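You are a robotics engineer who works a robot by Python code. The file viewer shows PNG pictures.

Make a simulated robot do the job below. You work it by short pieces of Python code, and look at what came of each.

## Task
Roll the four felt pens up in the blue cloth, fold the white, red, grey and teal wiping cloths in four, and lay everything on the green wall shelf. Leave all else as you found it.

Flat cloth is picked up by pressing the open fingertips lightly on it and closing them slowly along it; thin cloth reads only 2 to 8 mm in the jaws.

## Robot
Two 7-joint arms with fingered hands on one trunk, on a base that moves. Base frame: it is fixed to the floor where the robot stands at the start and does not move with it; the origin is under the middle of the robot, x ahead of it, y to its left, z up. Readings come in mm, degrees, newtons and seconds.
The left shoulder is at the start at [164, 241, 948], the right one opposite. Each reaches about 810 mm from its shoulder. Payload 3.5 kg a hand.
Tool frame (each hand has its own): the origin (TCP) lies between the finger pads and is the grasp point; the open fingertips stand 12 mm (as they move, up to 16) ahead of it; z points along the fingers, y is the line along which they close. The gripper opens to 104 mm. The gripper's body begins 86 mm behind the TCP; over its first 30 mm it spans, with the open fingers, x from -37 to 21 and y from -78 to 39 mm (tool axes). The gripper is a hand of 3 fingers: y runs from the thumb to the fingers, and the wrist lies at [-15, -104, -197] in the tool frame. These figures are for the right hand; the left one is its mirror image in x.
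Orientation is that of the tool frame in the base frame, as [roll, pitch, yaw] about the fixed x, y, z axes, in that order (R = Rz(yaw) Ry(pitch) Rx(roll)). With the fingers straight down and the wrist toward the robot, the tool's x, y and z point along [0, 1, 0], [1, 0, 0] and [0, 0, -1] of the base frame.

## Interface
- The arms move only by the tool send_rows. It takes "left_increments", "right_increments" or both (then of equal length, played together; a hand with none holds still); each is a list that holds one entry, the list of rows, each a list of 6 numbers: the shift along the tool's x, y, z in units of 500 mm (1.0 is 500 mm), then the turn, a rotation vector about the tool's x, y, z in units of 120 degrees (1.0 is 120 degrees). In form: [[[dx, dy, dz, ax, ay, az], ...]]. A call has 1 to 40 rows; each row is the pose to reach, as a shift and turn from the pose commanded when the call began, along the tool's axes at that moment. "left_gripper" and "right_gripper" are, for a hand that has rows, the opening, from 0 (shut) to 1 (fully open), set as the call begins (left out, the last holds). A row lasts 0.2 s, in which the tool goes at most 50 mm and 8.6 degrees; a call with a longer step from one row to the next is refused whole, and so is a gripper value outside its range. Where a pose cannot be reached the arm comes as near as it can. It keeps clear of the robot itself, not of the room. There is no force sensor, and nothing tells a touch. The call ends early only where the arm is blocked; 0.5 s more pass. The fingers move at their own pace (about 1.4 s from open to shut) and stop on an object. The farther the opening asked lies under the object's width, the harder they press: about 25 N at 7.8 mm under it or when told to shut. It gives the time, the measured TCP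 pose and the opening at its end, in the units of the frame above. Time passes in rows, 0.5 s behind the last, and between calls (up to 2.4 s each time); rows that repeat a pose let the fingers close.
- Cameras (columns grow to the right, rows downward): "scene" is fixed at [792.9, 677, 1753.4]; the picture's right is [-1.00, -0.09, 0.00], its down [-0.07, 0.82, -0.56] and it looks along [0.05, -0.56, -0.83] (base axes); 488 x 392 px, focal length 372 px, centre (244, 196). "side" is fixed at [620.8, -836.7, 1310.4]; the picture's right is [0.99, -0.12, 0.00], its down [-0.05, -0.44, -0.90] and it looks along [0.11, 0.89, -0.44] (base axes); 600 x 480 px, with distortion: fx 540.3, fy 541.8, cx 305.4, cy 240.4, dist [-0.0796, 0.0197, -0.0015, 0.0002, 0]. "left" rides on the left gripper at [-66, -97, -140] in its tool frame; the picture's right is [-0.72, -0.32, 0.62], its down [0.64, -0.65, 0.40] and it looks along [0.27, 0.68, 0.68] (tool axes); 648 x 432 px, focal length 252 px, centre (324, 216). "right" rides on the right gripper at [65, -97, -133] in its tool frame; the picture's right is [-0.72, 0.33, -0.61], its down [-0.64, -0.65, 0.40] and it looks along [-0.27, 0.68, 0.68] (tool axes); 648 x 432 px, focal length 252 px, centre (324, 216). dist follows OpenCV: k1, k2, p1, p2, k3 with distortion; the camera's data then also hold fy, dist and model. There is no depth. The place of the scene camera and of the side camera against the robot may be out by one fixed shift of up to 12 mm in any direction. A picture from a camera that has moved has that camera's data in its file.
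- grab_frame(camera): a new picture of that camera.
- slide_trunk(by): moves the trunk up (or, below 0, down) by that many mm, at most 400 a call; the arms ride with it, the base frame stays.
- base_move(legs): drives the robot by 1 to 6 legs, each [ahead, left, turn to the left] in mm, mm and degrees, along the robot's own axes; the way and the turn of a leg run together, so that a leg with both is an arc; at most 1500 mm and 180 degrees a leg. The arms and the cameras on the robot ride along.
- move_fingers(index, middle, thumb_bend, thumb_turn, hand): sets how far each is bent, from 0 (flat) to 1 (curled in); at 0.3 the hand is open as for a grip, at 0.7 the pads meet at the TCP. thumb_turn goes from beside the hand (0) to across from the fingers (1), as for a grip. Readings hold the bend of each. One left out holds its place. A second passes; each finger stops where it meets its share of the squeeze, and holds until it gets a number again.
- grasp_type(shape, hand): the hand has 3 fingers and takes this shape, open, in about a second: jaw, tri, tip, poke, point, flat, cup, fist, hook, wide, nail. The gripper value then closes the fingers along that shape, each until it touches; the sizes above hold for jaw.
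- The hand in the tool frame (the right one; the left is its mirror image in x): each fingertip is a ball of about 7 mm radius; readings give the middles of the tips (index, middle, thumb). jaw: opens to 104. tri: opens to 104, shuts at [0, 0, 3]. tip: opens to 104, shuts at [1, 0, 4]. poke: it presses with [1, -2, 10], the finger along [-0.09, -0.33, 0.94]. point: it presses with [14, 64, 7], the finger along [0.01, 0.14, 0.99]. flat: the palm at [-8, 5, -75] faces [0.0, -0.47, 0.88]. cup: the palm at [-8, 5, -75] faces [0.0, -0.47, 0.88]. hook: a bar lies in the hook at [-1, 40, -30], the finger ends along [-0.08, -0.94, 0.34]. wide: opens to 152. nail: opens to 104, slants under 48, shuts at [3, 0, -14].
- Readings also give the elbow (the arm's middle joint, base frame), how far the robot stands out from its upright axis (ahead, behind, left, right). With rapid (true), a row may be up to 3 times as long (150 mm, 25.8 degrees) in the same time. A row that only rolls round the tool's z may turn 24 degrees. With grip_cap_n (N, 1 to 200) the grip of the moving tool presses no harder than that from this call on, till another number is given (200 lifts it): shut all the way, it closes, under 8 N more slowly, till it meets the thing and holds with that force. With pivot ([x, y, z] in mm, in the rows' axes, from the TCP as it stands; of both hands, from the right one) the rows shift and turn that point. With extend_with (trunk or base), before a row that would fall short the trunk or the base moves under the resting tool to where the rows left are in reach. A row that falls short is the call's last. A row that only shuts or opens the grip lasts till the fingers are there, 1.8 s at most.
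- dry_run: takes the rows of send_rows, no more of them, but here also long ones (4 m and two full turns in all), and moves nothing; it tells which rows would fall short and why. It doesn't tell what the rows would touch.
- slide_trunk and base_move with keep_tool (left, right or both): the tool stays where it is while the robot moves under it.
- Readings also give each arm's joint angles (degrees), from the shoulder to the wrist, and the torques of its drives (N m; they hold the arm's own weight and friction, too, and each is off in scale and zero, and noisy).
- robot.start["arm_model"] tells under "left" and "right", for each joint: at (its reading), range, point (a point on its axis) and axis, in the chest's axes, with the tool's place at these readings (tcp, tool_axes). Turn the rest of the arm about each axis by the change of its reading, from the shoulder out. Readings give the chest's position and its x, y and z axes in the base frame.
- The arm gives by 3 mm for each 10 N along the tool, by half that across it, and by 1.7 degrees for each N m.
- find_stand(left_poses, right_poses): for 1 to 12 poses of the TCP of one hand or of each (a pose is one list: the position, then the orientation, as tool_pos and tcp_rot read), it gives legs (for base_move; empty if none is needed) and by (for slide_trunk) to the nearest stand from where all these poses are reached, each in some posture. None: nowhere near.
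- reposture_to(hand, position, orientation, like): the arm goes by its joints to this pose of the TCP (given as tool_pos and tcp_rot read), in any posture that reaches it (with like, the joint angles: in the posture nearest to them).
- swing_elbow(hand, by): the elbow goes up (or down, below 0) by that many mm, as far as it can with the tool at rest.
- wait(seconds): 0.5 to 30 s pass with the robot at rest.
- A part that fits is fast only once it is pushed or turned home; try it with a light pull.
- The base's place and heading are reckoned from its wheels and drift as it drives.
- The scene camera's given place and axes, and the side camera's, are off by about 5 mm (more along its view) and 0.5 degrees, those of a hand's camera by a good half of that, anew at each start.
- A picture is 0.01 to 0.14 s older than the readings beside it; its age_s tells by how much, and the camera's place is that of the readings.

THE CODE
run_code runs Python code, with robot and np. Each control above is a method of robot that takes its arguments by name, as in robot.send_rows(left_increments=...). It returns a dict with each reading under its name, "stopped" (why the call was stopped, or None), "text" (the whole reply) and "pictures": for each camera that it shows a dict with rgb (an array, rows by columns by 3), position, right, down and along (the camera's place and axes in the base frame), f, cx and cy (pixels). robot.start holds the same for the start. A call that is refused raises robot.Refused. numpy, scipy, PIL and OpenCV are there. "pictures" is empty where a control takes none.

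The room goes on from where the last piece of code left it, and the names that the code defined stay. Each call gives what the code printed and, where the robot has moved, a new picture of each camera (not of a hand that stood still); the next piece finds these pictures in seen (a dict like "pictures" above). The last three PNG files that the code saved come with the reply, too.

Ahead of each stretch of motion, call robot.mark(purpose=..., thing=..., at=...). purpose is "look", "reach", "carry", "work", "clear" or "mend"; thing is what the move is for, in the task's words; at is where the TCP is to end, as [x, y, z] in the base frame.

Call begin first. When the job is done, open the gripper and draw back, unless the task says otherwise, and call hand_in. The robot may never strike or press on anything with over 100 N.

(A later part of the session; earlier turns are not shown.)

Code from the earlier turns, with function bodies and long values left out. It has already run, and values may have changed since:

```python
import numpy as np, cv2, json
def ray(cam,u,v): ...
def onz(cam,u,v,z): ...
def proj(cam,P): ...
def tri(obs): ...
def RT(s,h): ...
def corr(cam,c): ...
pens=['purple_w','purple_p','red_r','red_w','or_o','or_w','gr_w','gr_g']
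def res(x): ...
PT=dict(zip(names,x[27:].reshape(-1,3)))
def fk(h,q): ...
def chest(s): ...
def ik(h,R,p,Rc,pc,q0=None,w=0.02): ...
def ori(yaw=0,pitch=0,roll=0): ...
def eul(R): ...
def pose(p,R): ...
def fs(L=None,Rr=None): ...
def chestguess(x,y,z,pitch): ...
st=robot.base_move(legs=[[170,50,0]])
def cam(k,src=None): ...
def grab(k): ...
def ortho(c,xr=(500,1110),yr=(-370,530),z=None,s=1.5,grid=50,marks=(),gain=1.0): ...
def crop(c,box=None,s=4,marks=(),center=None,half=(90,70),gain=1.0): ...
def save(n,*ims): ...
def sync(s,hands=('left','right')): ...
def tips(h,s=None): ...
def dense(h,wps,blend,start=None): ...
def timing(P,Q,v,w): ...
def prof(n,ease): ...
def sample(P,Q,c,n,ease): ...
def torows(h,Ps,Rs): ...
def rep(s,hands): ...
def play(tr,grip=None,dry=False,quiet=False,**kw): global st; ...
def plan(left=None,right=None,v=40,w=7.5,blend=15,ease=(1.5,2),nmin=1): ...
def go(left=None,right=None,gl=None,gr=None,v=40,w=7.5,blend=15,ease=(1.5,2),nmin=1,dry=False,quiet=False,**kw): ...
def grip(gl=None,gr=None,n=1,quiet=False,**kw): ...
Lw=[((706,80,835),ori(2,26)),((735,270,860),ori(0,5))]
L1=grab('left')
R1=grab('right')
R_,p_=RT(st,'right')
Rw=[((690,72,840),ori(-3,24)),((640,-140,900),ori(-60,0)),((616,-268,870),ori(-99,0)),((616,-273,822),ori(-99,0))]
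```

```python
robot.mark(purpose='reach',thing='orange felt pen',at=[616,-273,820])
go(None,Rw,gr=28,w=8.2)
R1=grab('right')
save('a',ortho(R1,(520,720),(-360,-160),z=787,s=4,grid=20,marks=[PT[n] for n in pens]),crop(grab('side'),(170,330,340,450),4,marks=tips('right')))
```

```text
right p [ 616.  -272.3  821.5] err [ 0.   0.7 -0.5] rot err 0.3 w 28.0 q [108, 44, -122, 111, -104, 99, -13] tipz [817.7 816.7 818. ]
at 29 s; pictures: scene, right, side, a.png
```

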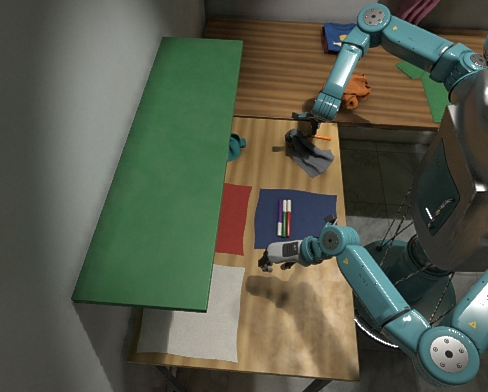

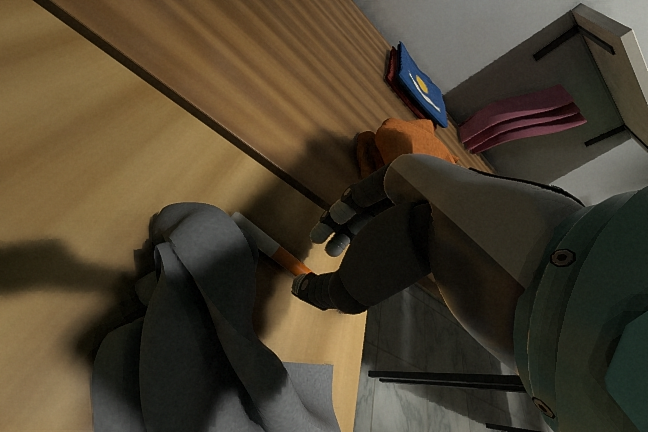

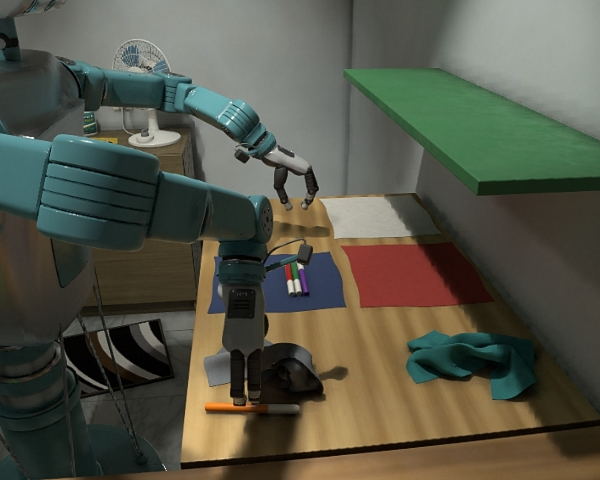

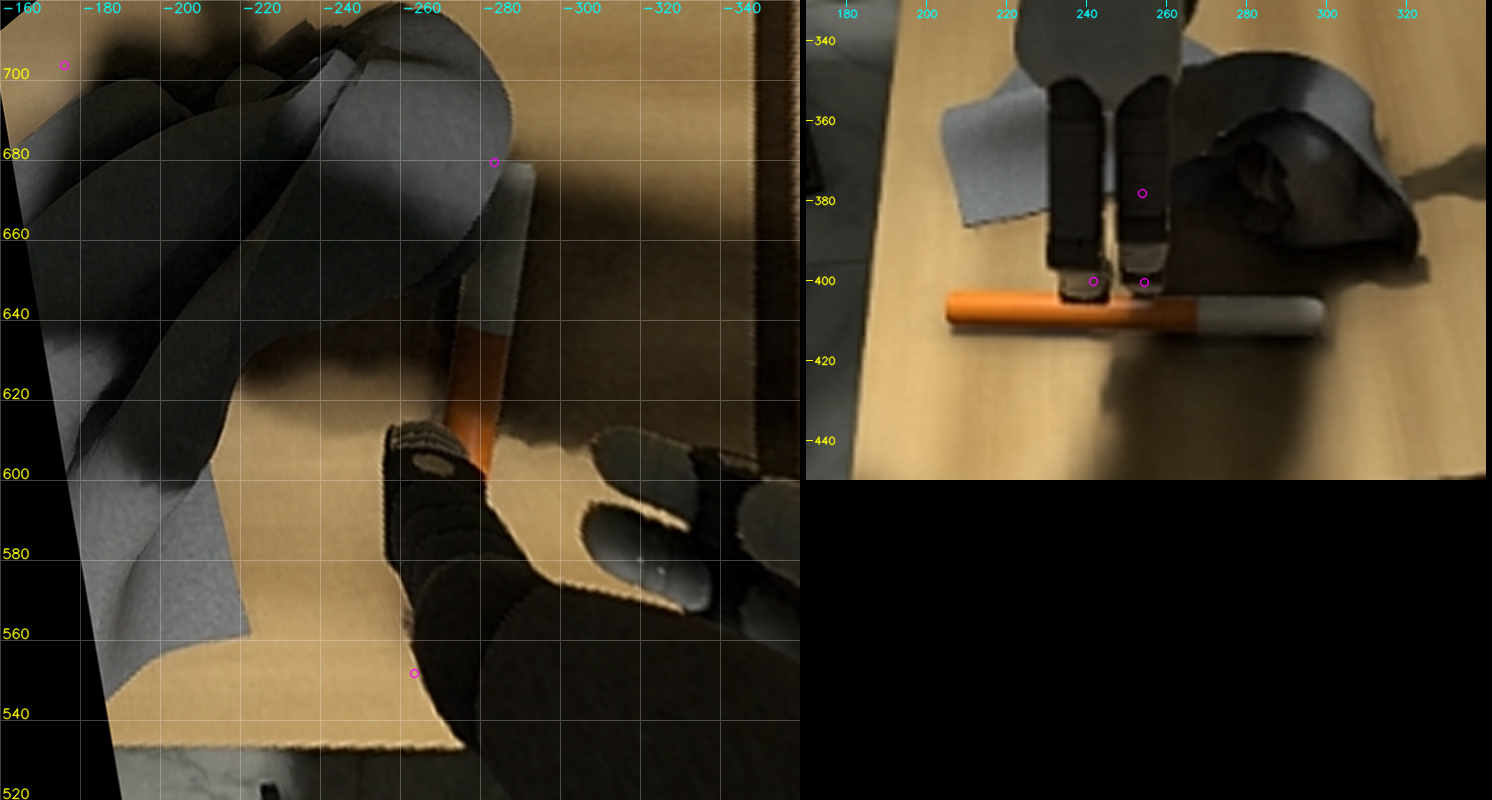

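```python
robot.mark(purpose='reach',thing='orange felt pen',at=[616,-277,792.3])
go(None,[((616,-277.5,792.6),ori(-99.5))],v=14)
grip(gr=0)
save('b',crop(grab('right'),(200,170,400,340),3),crop(grab('side'),(170,330,340,450),4,marks=tips('right')))
assert 4<st['right_gripper_width']<13
robot.mark(purpose='carry',thing='orange felt pen',at=[684,77,812])
Rw=[((615,-276,870),ori(-97,0)),((640,-130,895),ori(-50,3)),((682,66,840),ori(-3,24)),((684,77,813),ori(-1,26))]
go(None,Rw,w=8.2,ease=(2,3))
R_,p_=RT(st,'right')
save('a',ortho(grab('left'),(620,820),(-50,210),z=788.5,s=3,grid=20),ortho(grab('right'),(620,820),(-50,210),z=(p_+R_@[0,-2,5.5])[2],s=3,grid=20))
```

```text
right p [ 616.2 -277.6  792.5] err [ 0.2 -0.1 -0.1] rot err 0.3 w 28.0 q [104, 44, -123, 108, -106, 96, -12] tipz [788.7 787.7 789. ]
right p [ 616.2 -277.4  793. ] err [0.2 0.1 0.4] rot err 0.3 w 7.8 q [104, 44, -123, 109, -106, 96, -12] tipz [788.8 789.2 789.6]
right p [683.8  77.2 813.4] err [-0.2  0.2  0.4] rot err 0.1 w 0.0 q [98, -2, -125, 104, -159, 92, -51] tipz [811.7 811.3 806.6]
at 35 s; pictures: scene, right, side, b.png, a.png
```

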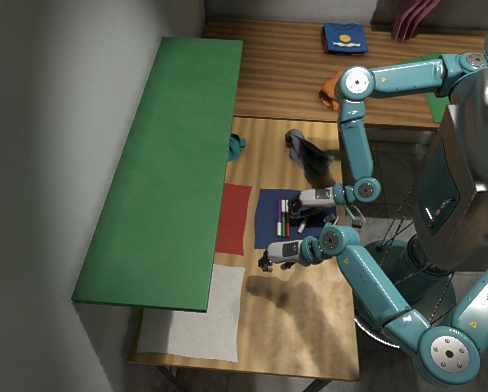

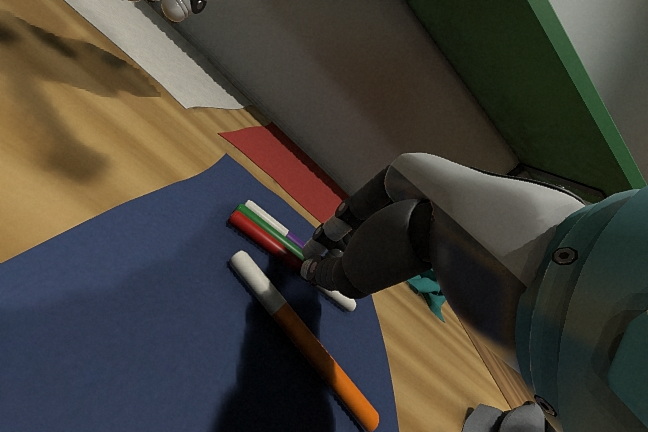

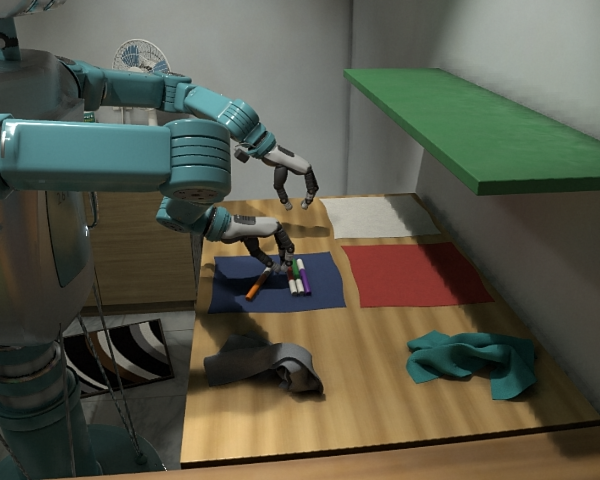

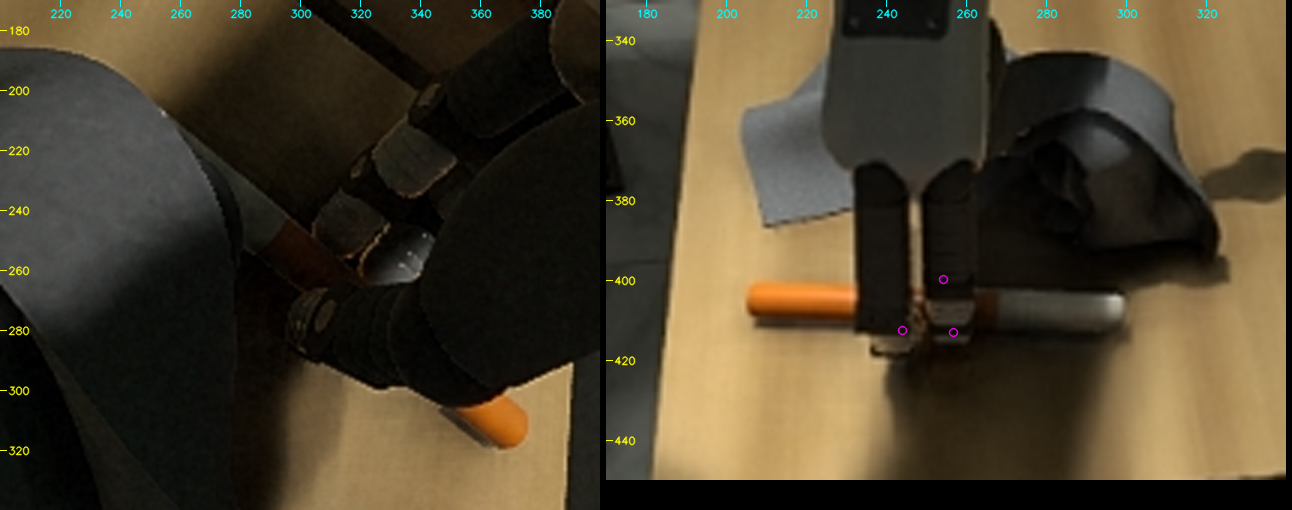

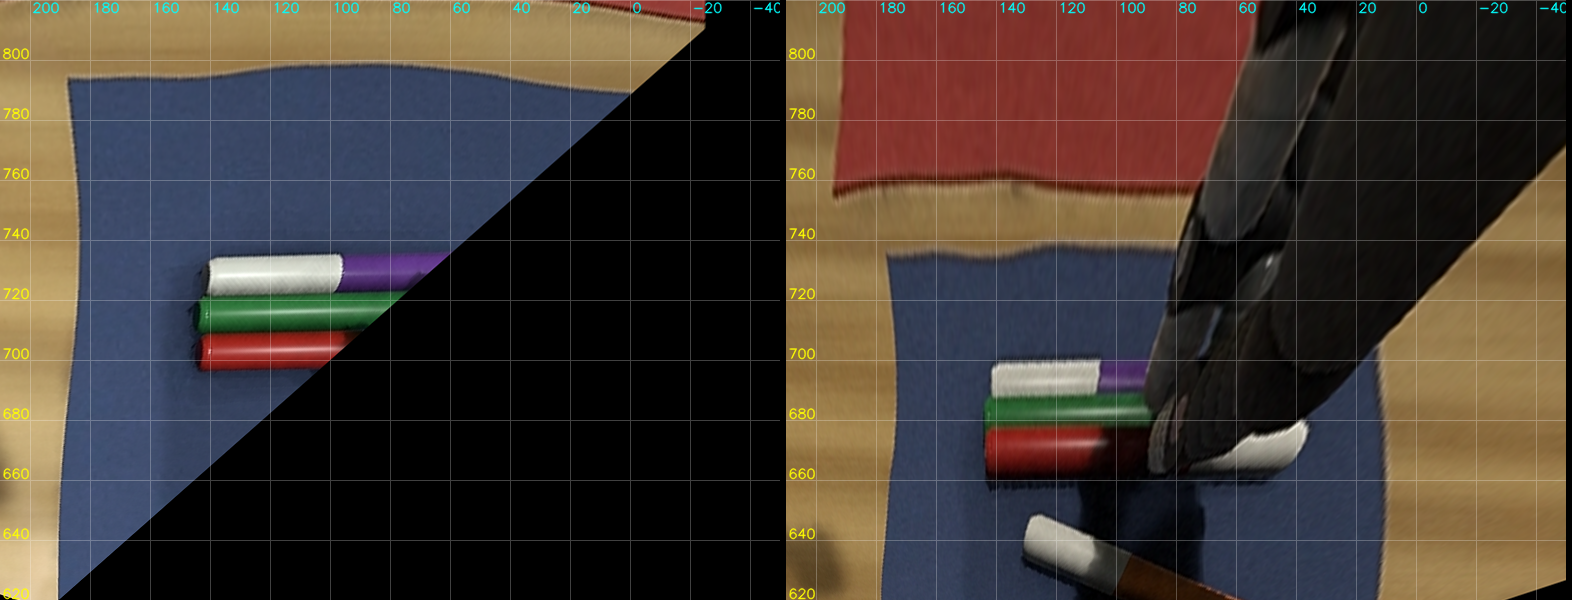

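```python
save('a',ortho(grab('right'),(540,820),(-50,210),z=789,s=3,grid=20),ortho(grab('side'),(540,820),(-50,210),z=789,s=3,grid=20))
save('b',ortho(grab('scene'),(540,820),(-50,210),z=789,s=3,grid=20))
```

```text
at 35 s; pictures: a.png, b.png
```

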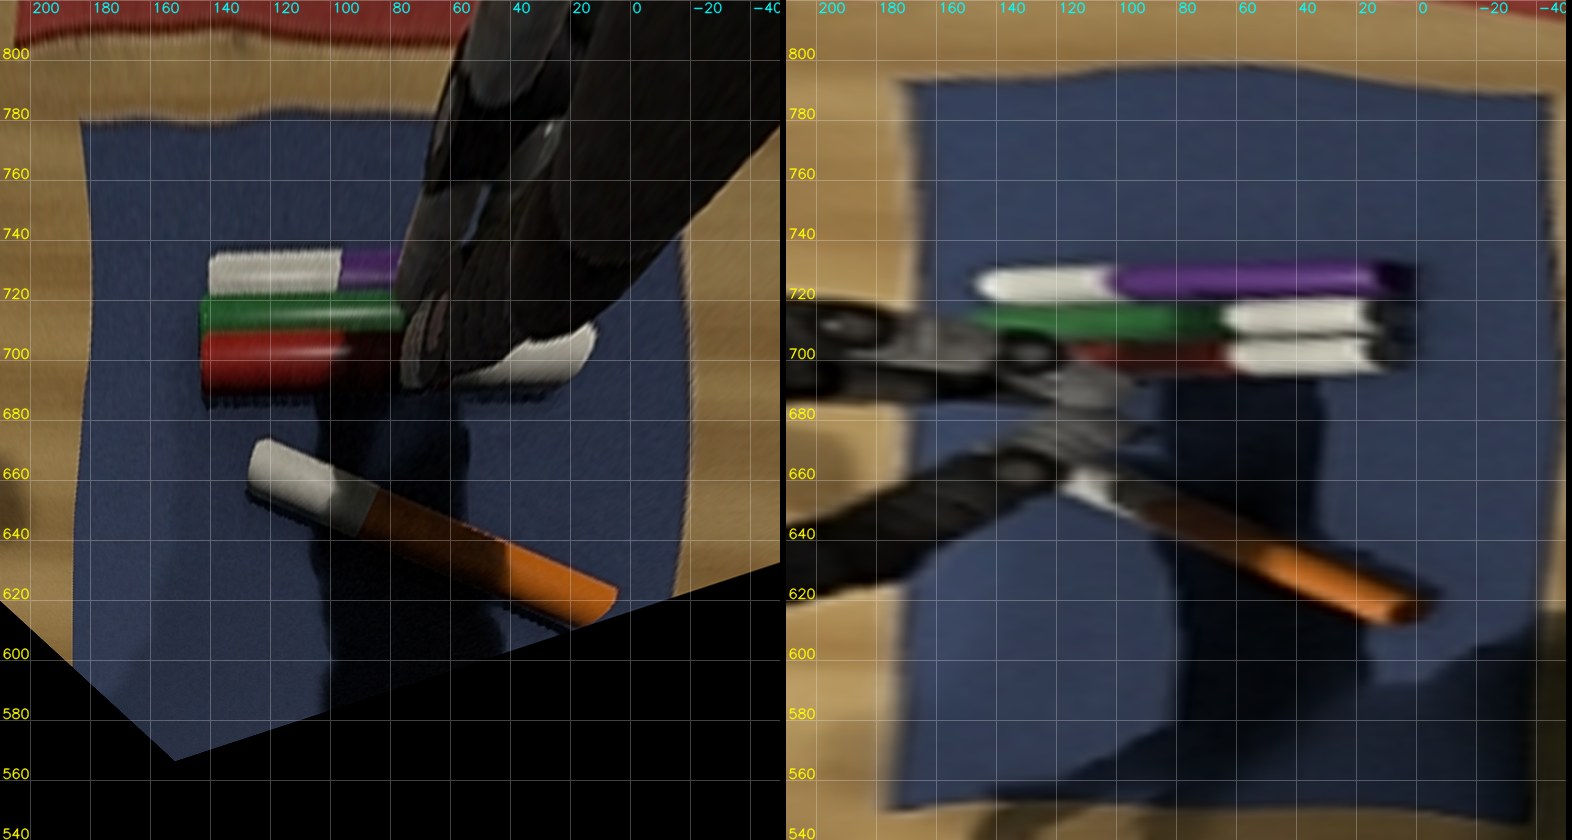

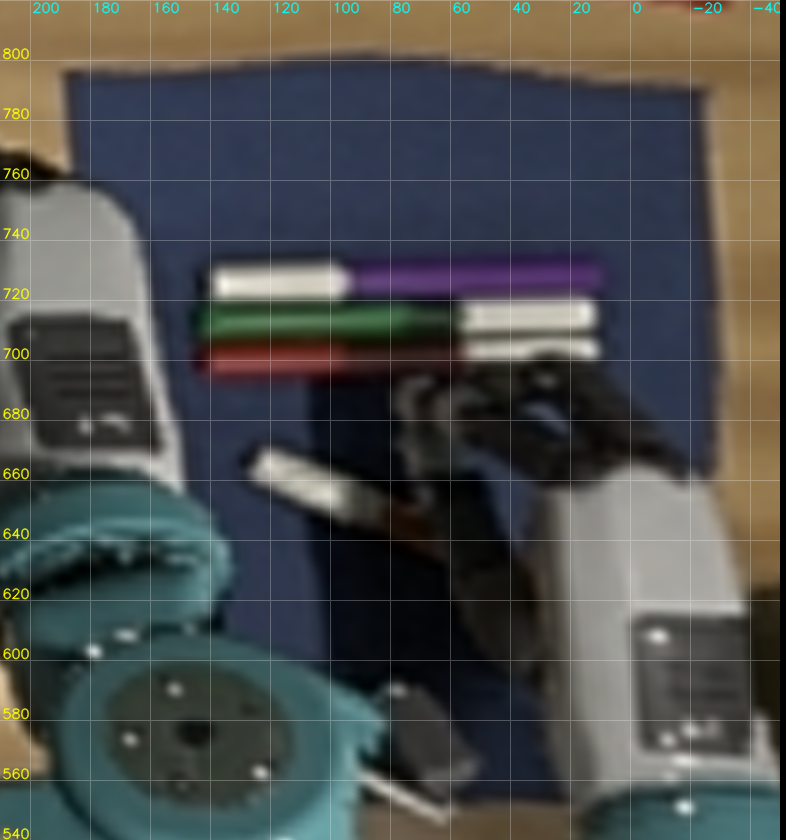

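```python
robot.mark(purpose='mend',thing='orange felt pen',at=[642,65.5,794])
go(None,[((652,68,822),ori(-16,6)),((642,65.5,812),ori(-22,0)),((642,65.5,794.2),ori(-22,0))],gr=26,v=20,blend=5)
a=crop(grab('right'),(200,170,400,340),3)
grip(gr=3)
save('b',a,crop(grab('right'),(200,170,400,340),3))
```

```text
right p [642.1  65.9 794.7] err [0.1 0.4 0.5] rot err 0.2 w 24.9 q [94, 1, -110, 98, -131, 93, -53] tipz [790.8 790.5 791.8]
right p [642.4  65.8 795.6] err [0.4 0.3 1.4] rot err 0.2 w 7.8 q [94, 1, -110, 98, -131, 93, -53] tipz [791.2 791.9 792.5]
at 39 s; pictures: scene, right, side, b.png
```

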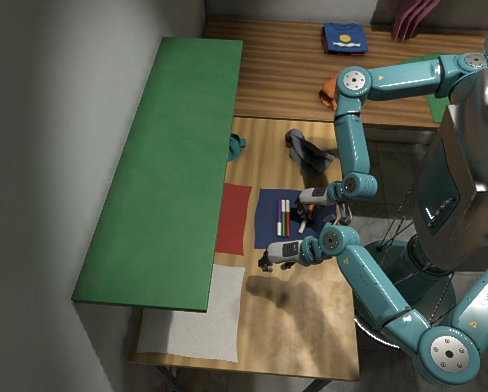

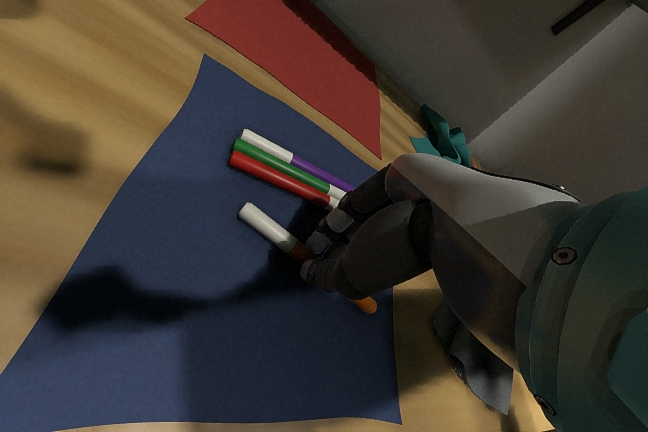

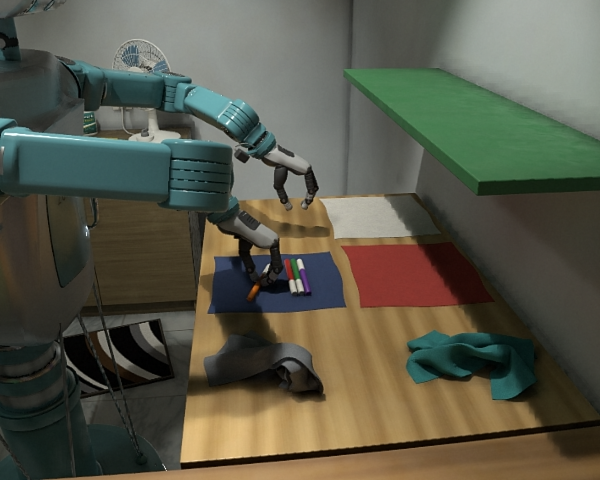

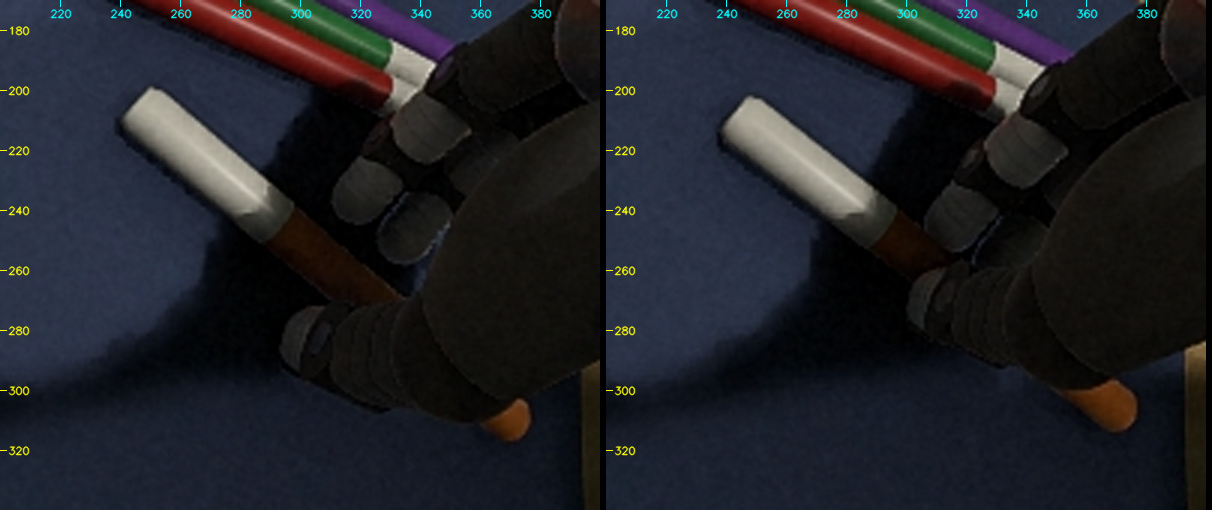

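```python
robot.mark(purpose='mend',thing='orange felt pen',at=[684,77,802])
go(None,[((648,68,801),ori(-16,4)),((672,76,804),ori(-2,22)),((684,77,802),ori(-1,26))],v=14,w=7,blend=5)
a=crop(grab('right'),(200,170,400,340),3)
if st['right_gripper_width']>3: grip(gr=24)
save('a',ortho(grab('left'),(620,820),(-50,210),z=788.5,s=3,grid=20),a,crop(grab('right'),(200,170,400,340),3))
```

```text
right p [684.8  77.7 802.6] err [0.8 0.7 0.6] rot err 0.3 w 2.5 q [96, -1, -125, 103, -161, 92, -52] tipz [802.4 802.7 796.4]
at 41 s; pictures: scene, right, side, a.png
```

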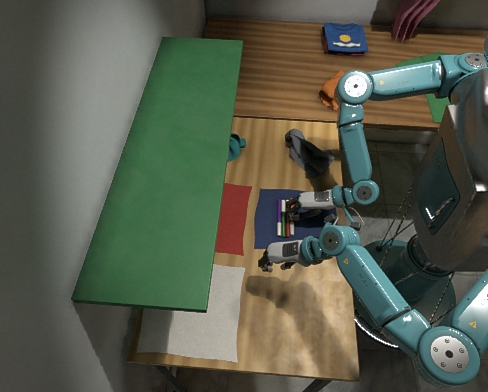

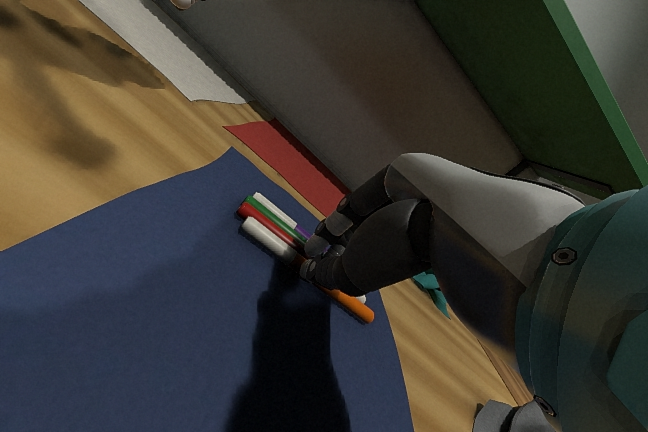

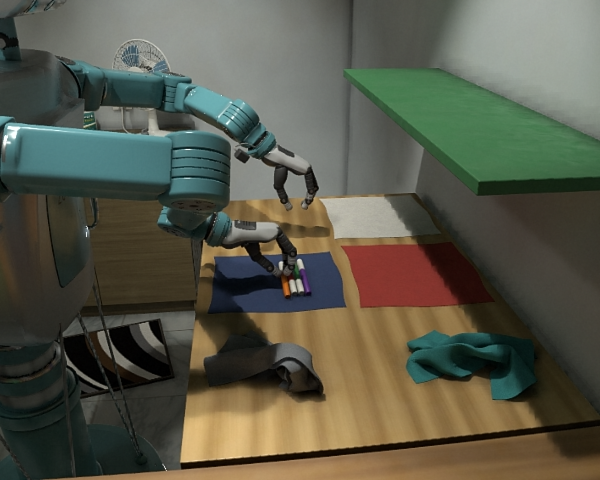

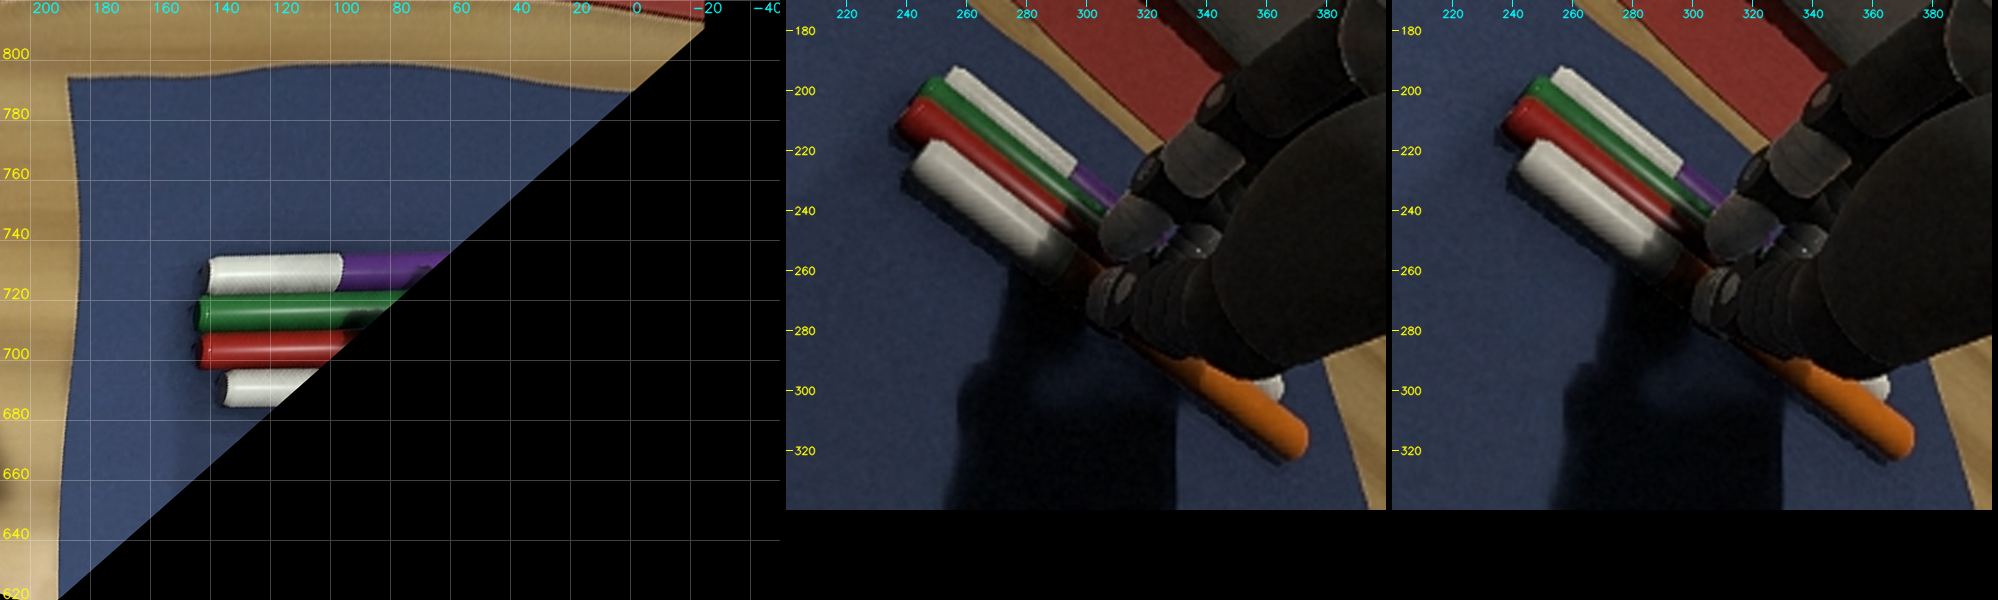

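```python
robot.mark(purpose='reach',thing='blue cloth, far edge',at=[764,-7,806])
Rw=[((684,75,825),ori(0,24)),((758,-5,830),ori(5,3)),((762,-7,808),ori(5,0))]
Lw=[((760,175,835),ori(-5,1)),((766,162,808),ori(-5,0))]
r=go(Lw,Rw,dry=True)
if 'every row' in r['text']:
    go(Lw,Rw,gl=28,gr=28,v=25,blend=8)
    L1,R1=grab('left'),grab('right')
    tp=list(tips('left'))+list(tips('right'));print(np.array(tp))
    save('a',ortho(L1,(660,840),(60,220),z=782.5,s=4,grid=20,marks=tp),ortho(R1,(660,840),(-70,90),z=782.5,s=4,grid=20,marks=tp))
```

```text
dry 6 every row is in reach
left fingertips at the last pose, as now bent (base frame): [[781.0, 154.0, 804.0], [783.0, 171.0, 804.0], [748.0, 163.0, 805.0]]
right fingertips at the last pose, as now bent (base frame): [[769.0, 0.0, 804.0], [772.0, -17.0, 804.0], [753.0, -8.0, 805.0]]
left p [766.6 161.8 808.1] err [ 0.6 -0.2  0.1] rot err 0.2 w 28.6 q [80, 31, -86, 94, 38, -68, 67] tipz [803.9 803.7 805.1]
right p [762.4  -6.9 808.3] err [0.4 0.1 0.3] rot err 0.0 w 26.9 q [106, 16, -121, 90, -129, 53, -89] tipz [804.2 804.1 805. ]
[[786.8 154.1 803.9]
 [788.6 170.4 803.7]
 [744.4 164.4 805.1]
 [783.5   1.3 804.2]
 [783.4 -16.1 804.1]
 [740.4  -9.  805. ]]
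at 43 s; pictures: scene, right, left, side, a.png
```

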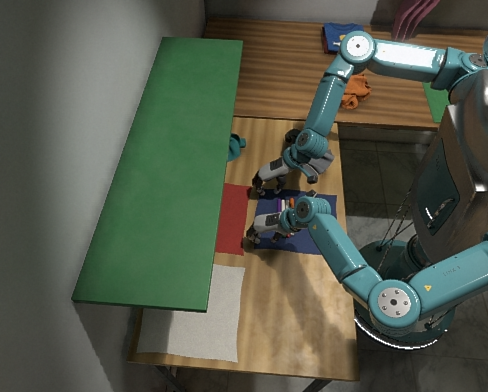

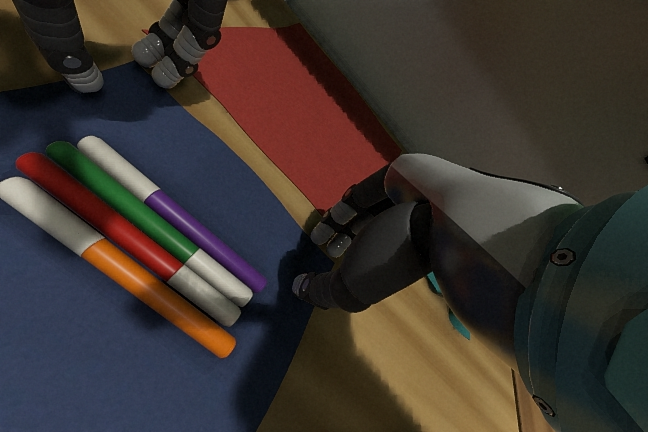

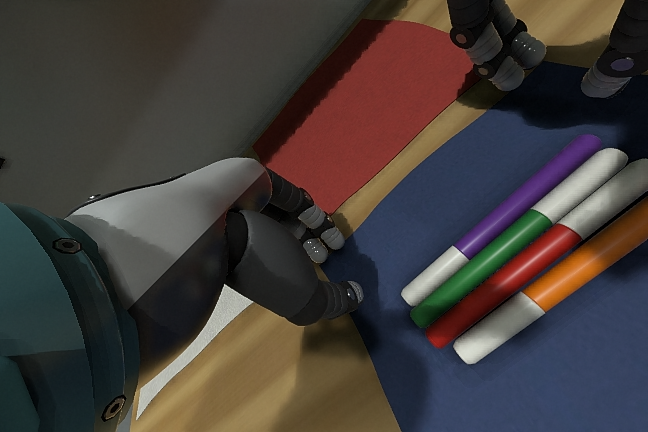

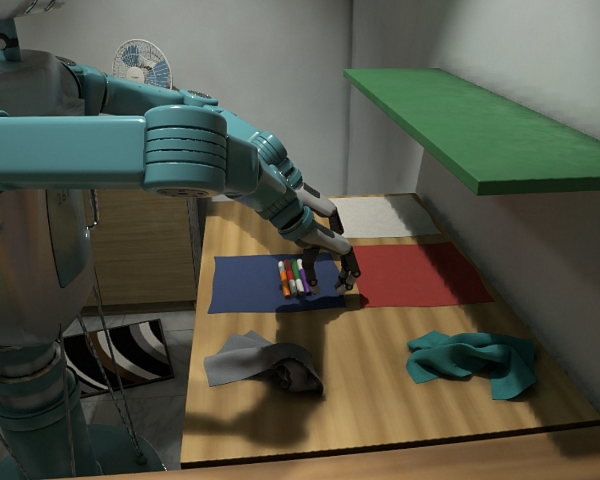

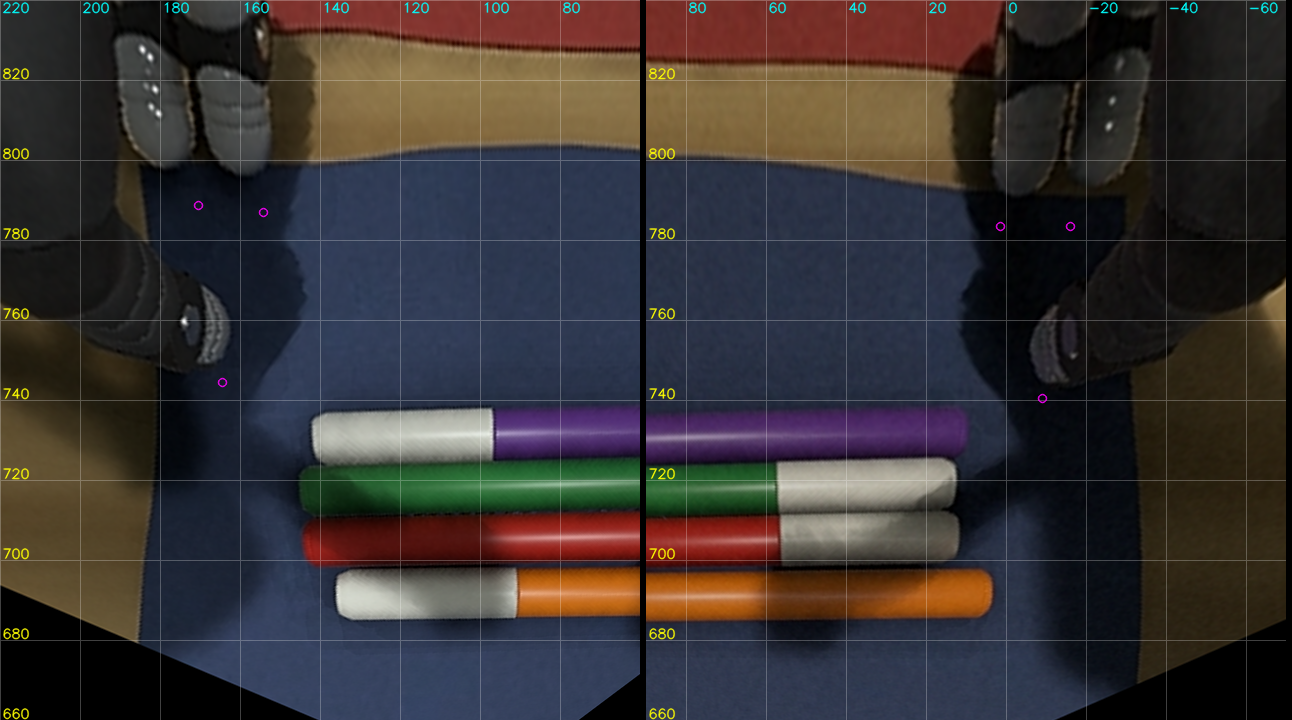

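```python
robot.mark(purpose='reach',thing='blue cloth, far edge',at=[764,-8,793])
go([((769,163,794),)],[((764,-8,793.2),)],v=8)
go([((766,163,794),)],[((761,-8,793.2),)],gl=0,gr=0,nmin=5,grip_cap_n=7)
print(st['left_fingertips'],st['right_fingertips'])
L1,R1=grab('left'),grab('right')
save('a',crop(L1,(250,190,430,340),4,gain=1.5),crop(R1,(220,190,400,340),4,gain=1.5))
save('b',crop(L1,(420,0,648,150),3,gain=1.5),crop(R1,(0,0,230,150),3,gain=1.5))
```

```text
left p [769.3 163.3 794.6] err [0.3 0.3 0.6] rot err 0.2 w 28.6 q [79, 31, -86, 92, 37, -66, 66] tipz [790.4 790.2 791.6]
right p [764.3  -7.9 793.8] err [0.3 0.1 0.6] rot err 0.0 w 26.9 q [104, 16, -121, 89, -130, 52, -88] tipz [789.7 789.6 790.5]
left p [766.1 162.9 794.7] err [ 0.1 -0.1  0.7] rot err 0.3 w 0.0 q [79, 31, -86, 93, 37, -66, 67] tipz [791.  792.3 791.8]
right p [761.3  -8.1 793.8] err [ 0.3 -0.1  0.6] rot err 0.1 w 0.0 q [104, 16, -121, 90, -131, 53, -88] tipz [789.1 790.4 790.7]
[[-5.2, 4.6, 3.7], [11.3, 1.6, 2.4], [0.0, -4.6, 2.9]] [[7.2, 5.4, 4.7], [-11.3, 4.2, 3.4], [-0.7, -3.6, 3.1]]
at 46 s; pictures: scene, right, left, side, a.png, b.png
```

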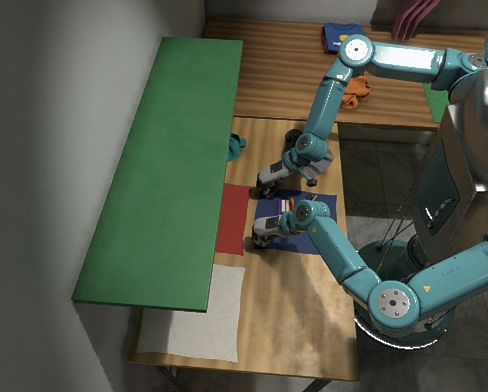

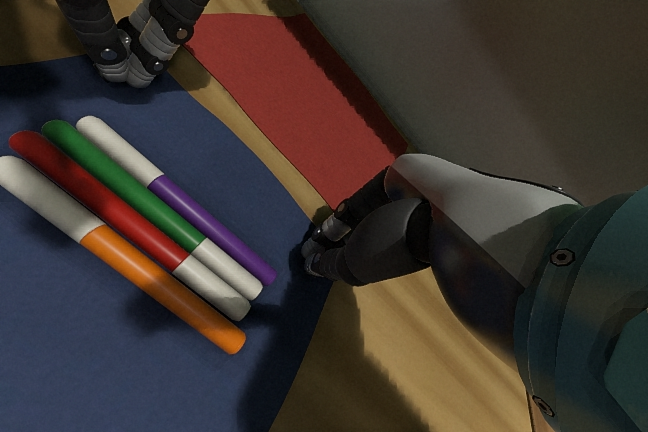

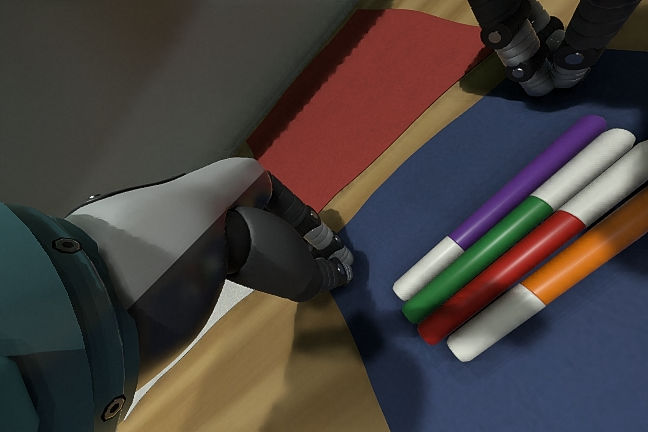

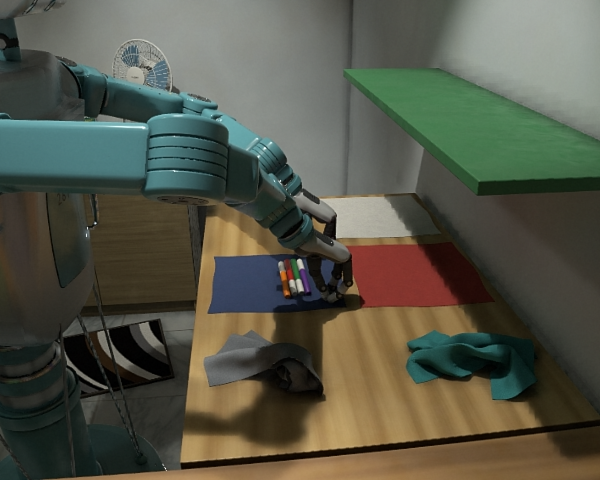

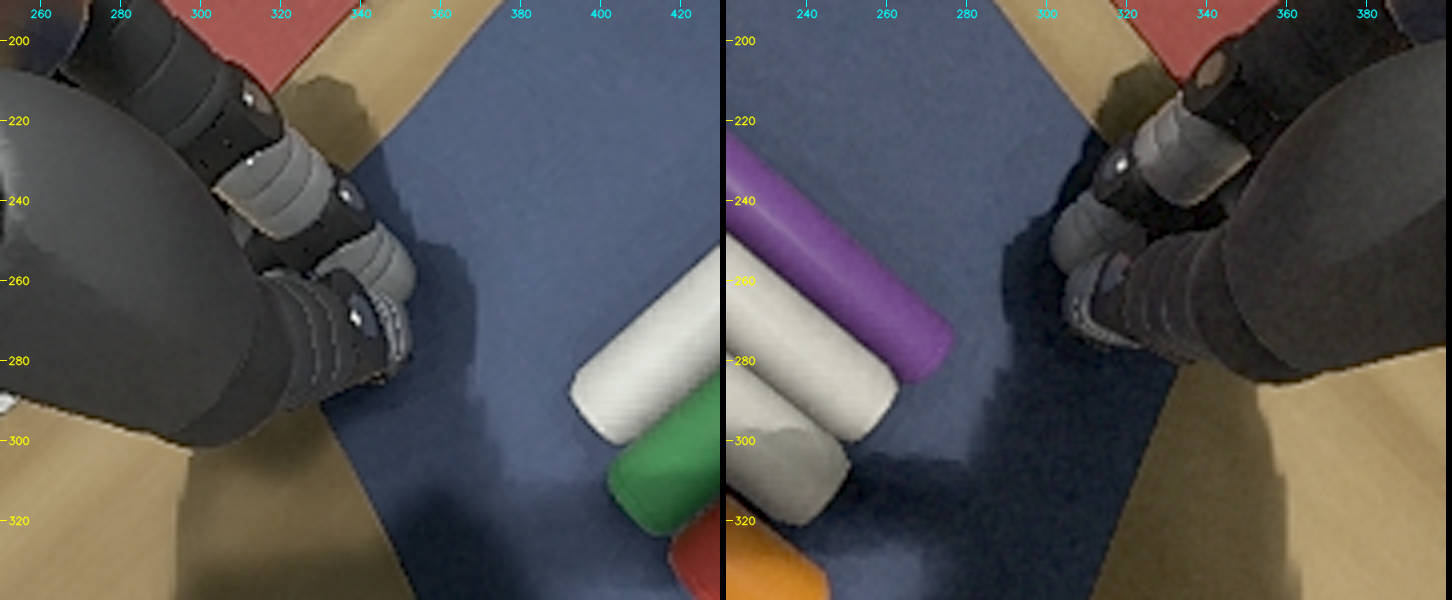

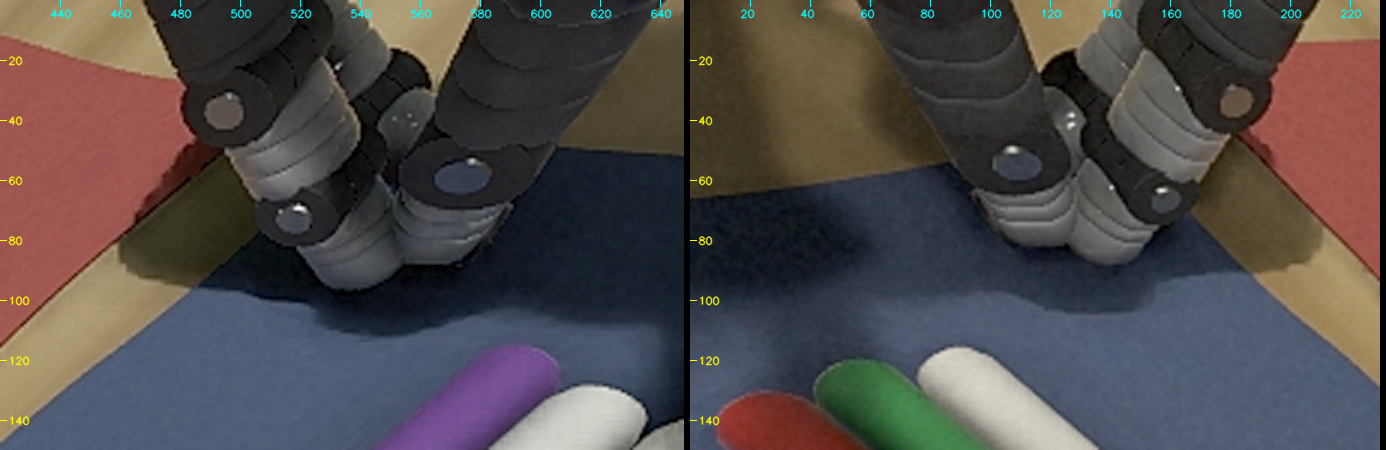

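```python
robot.mark(purpose='mend',thing='blue cloth, far edge',at=[764,-8,790])
go([((769,163,798),)],[((764,-8,797),)],gl=30,gr=30,nmin=4,quiet=True)
go([((768,163,790.8),)],[((763,-8,790),)],v=6)
print(st['left_fingertips'],st['right_fingertips'])
L1,R1=grab('left'),grab('right')
save('c',crop(L1,(420,0,648,150),3,gain=1.5),crop(R1,(0,0,230,150),3,gain=1.5))
grip(gl=0,gr=0)
print(st['left_fingertips'],st['right_fingertips'])
L1,R1=grab('left'),grab('right')
save('a',crop(L1,(250,190,430,340),4,gain=1.5),crop(R1,(220,190,400,340),4,gain=1.5))
save('b',crop(L1,(420,0,648,150),3,gain=1.5),crop(R1,(0,0,230,150),3,gain=1.5))
```

```text
left p [768.7 163.  793.1] err [0.7 0.  2.3] rot err 0.3 w 28.3 q [79, 30, -86, 92, 36, -66, 66] tipz [789.1 789.5 789.8]
right p [763.5  -7.5 792.2] err [0.5 0.5 2.2] rot err 0.2 w 30.0 q [103, 16, -121, 89, -131, 52, -88] tipz [788.3 788.2 789.1]
[[-6.6, 21.6, 4.1], [12.4, 22.3, 3.7], [-0.2, -22.5, 3.2]] [[6.1, 22.5, 4.0], [-10.2, 22.0, 4.1], [-0.2, -22.8, 3.0]]
left p [768.2 162.6 793.3] err [ 0.2 -0.4  2.5] rot err 0.1 w 17.1 q [79, 30, -86, 92, 37, -66, 66] tipz [789.5 790.2 789.8]
right p [763.   -7.3 792.3] err [0.  0.7 2.3] rot err 0.2 w 17.1 q [103, 16, -121, 89, -131, 52, -88] tipz [788.2 788.2 789. ]
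[[-6.0, 15.6, 3.8], [11.3, 13.9, 3.1], [0.1, -17.0, 3.5]] [[6.3, 14.6, 4.2], [-11.4, 14.6, 4.2], [0.0, -17.1, 3.2]]
at 50 s; pictures: scene, right, left, side, c.png, a.png, b.png
```

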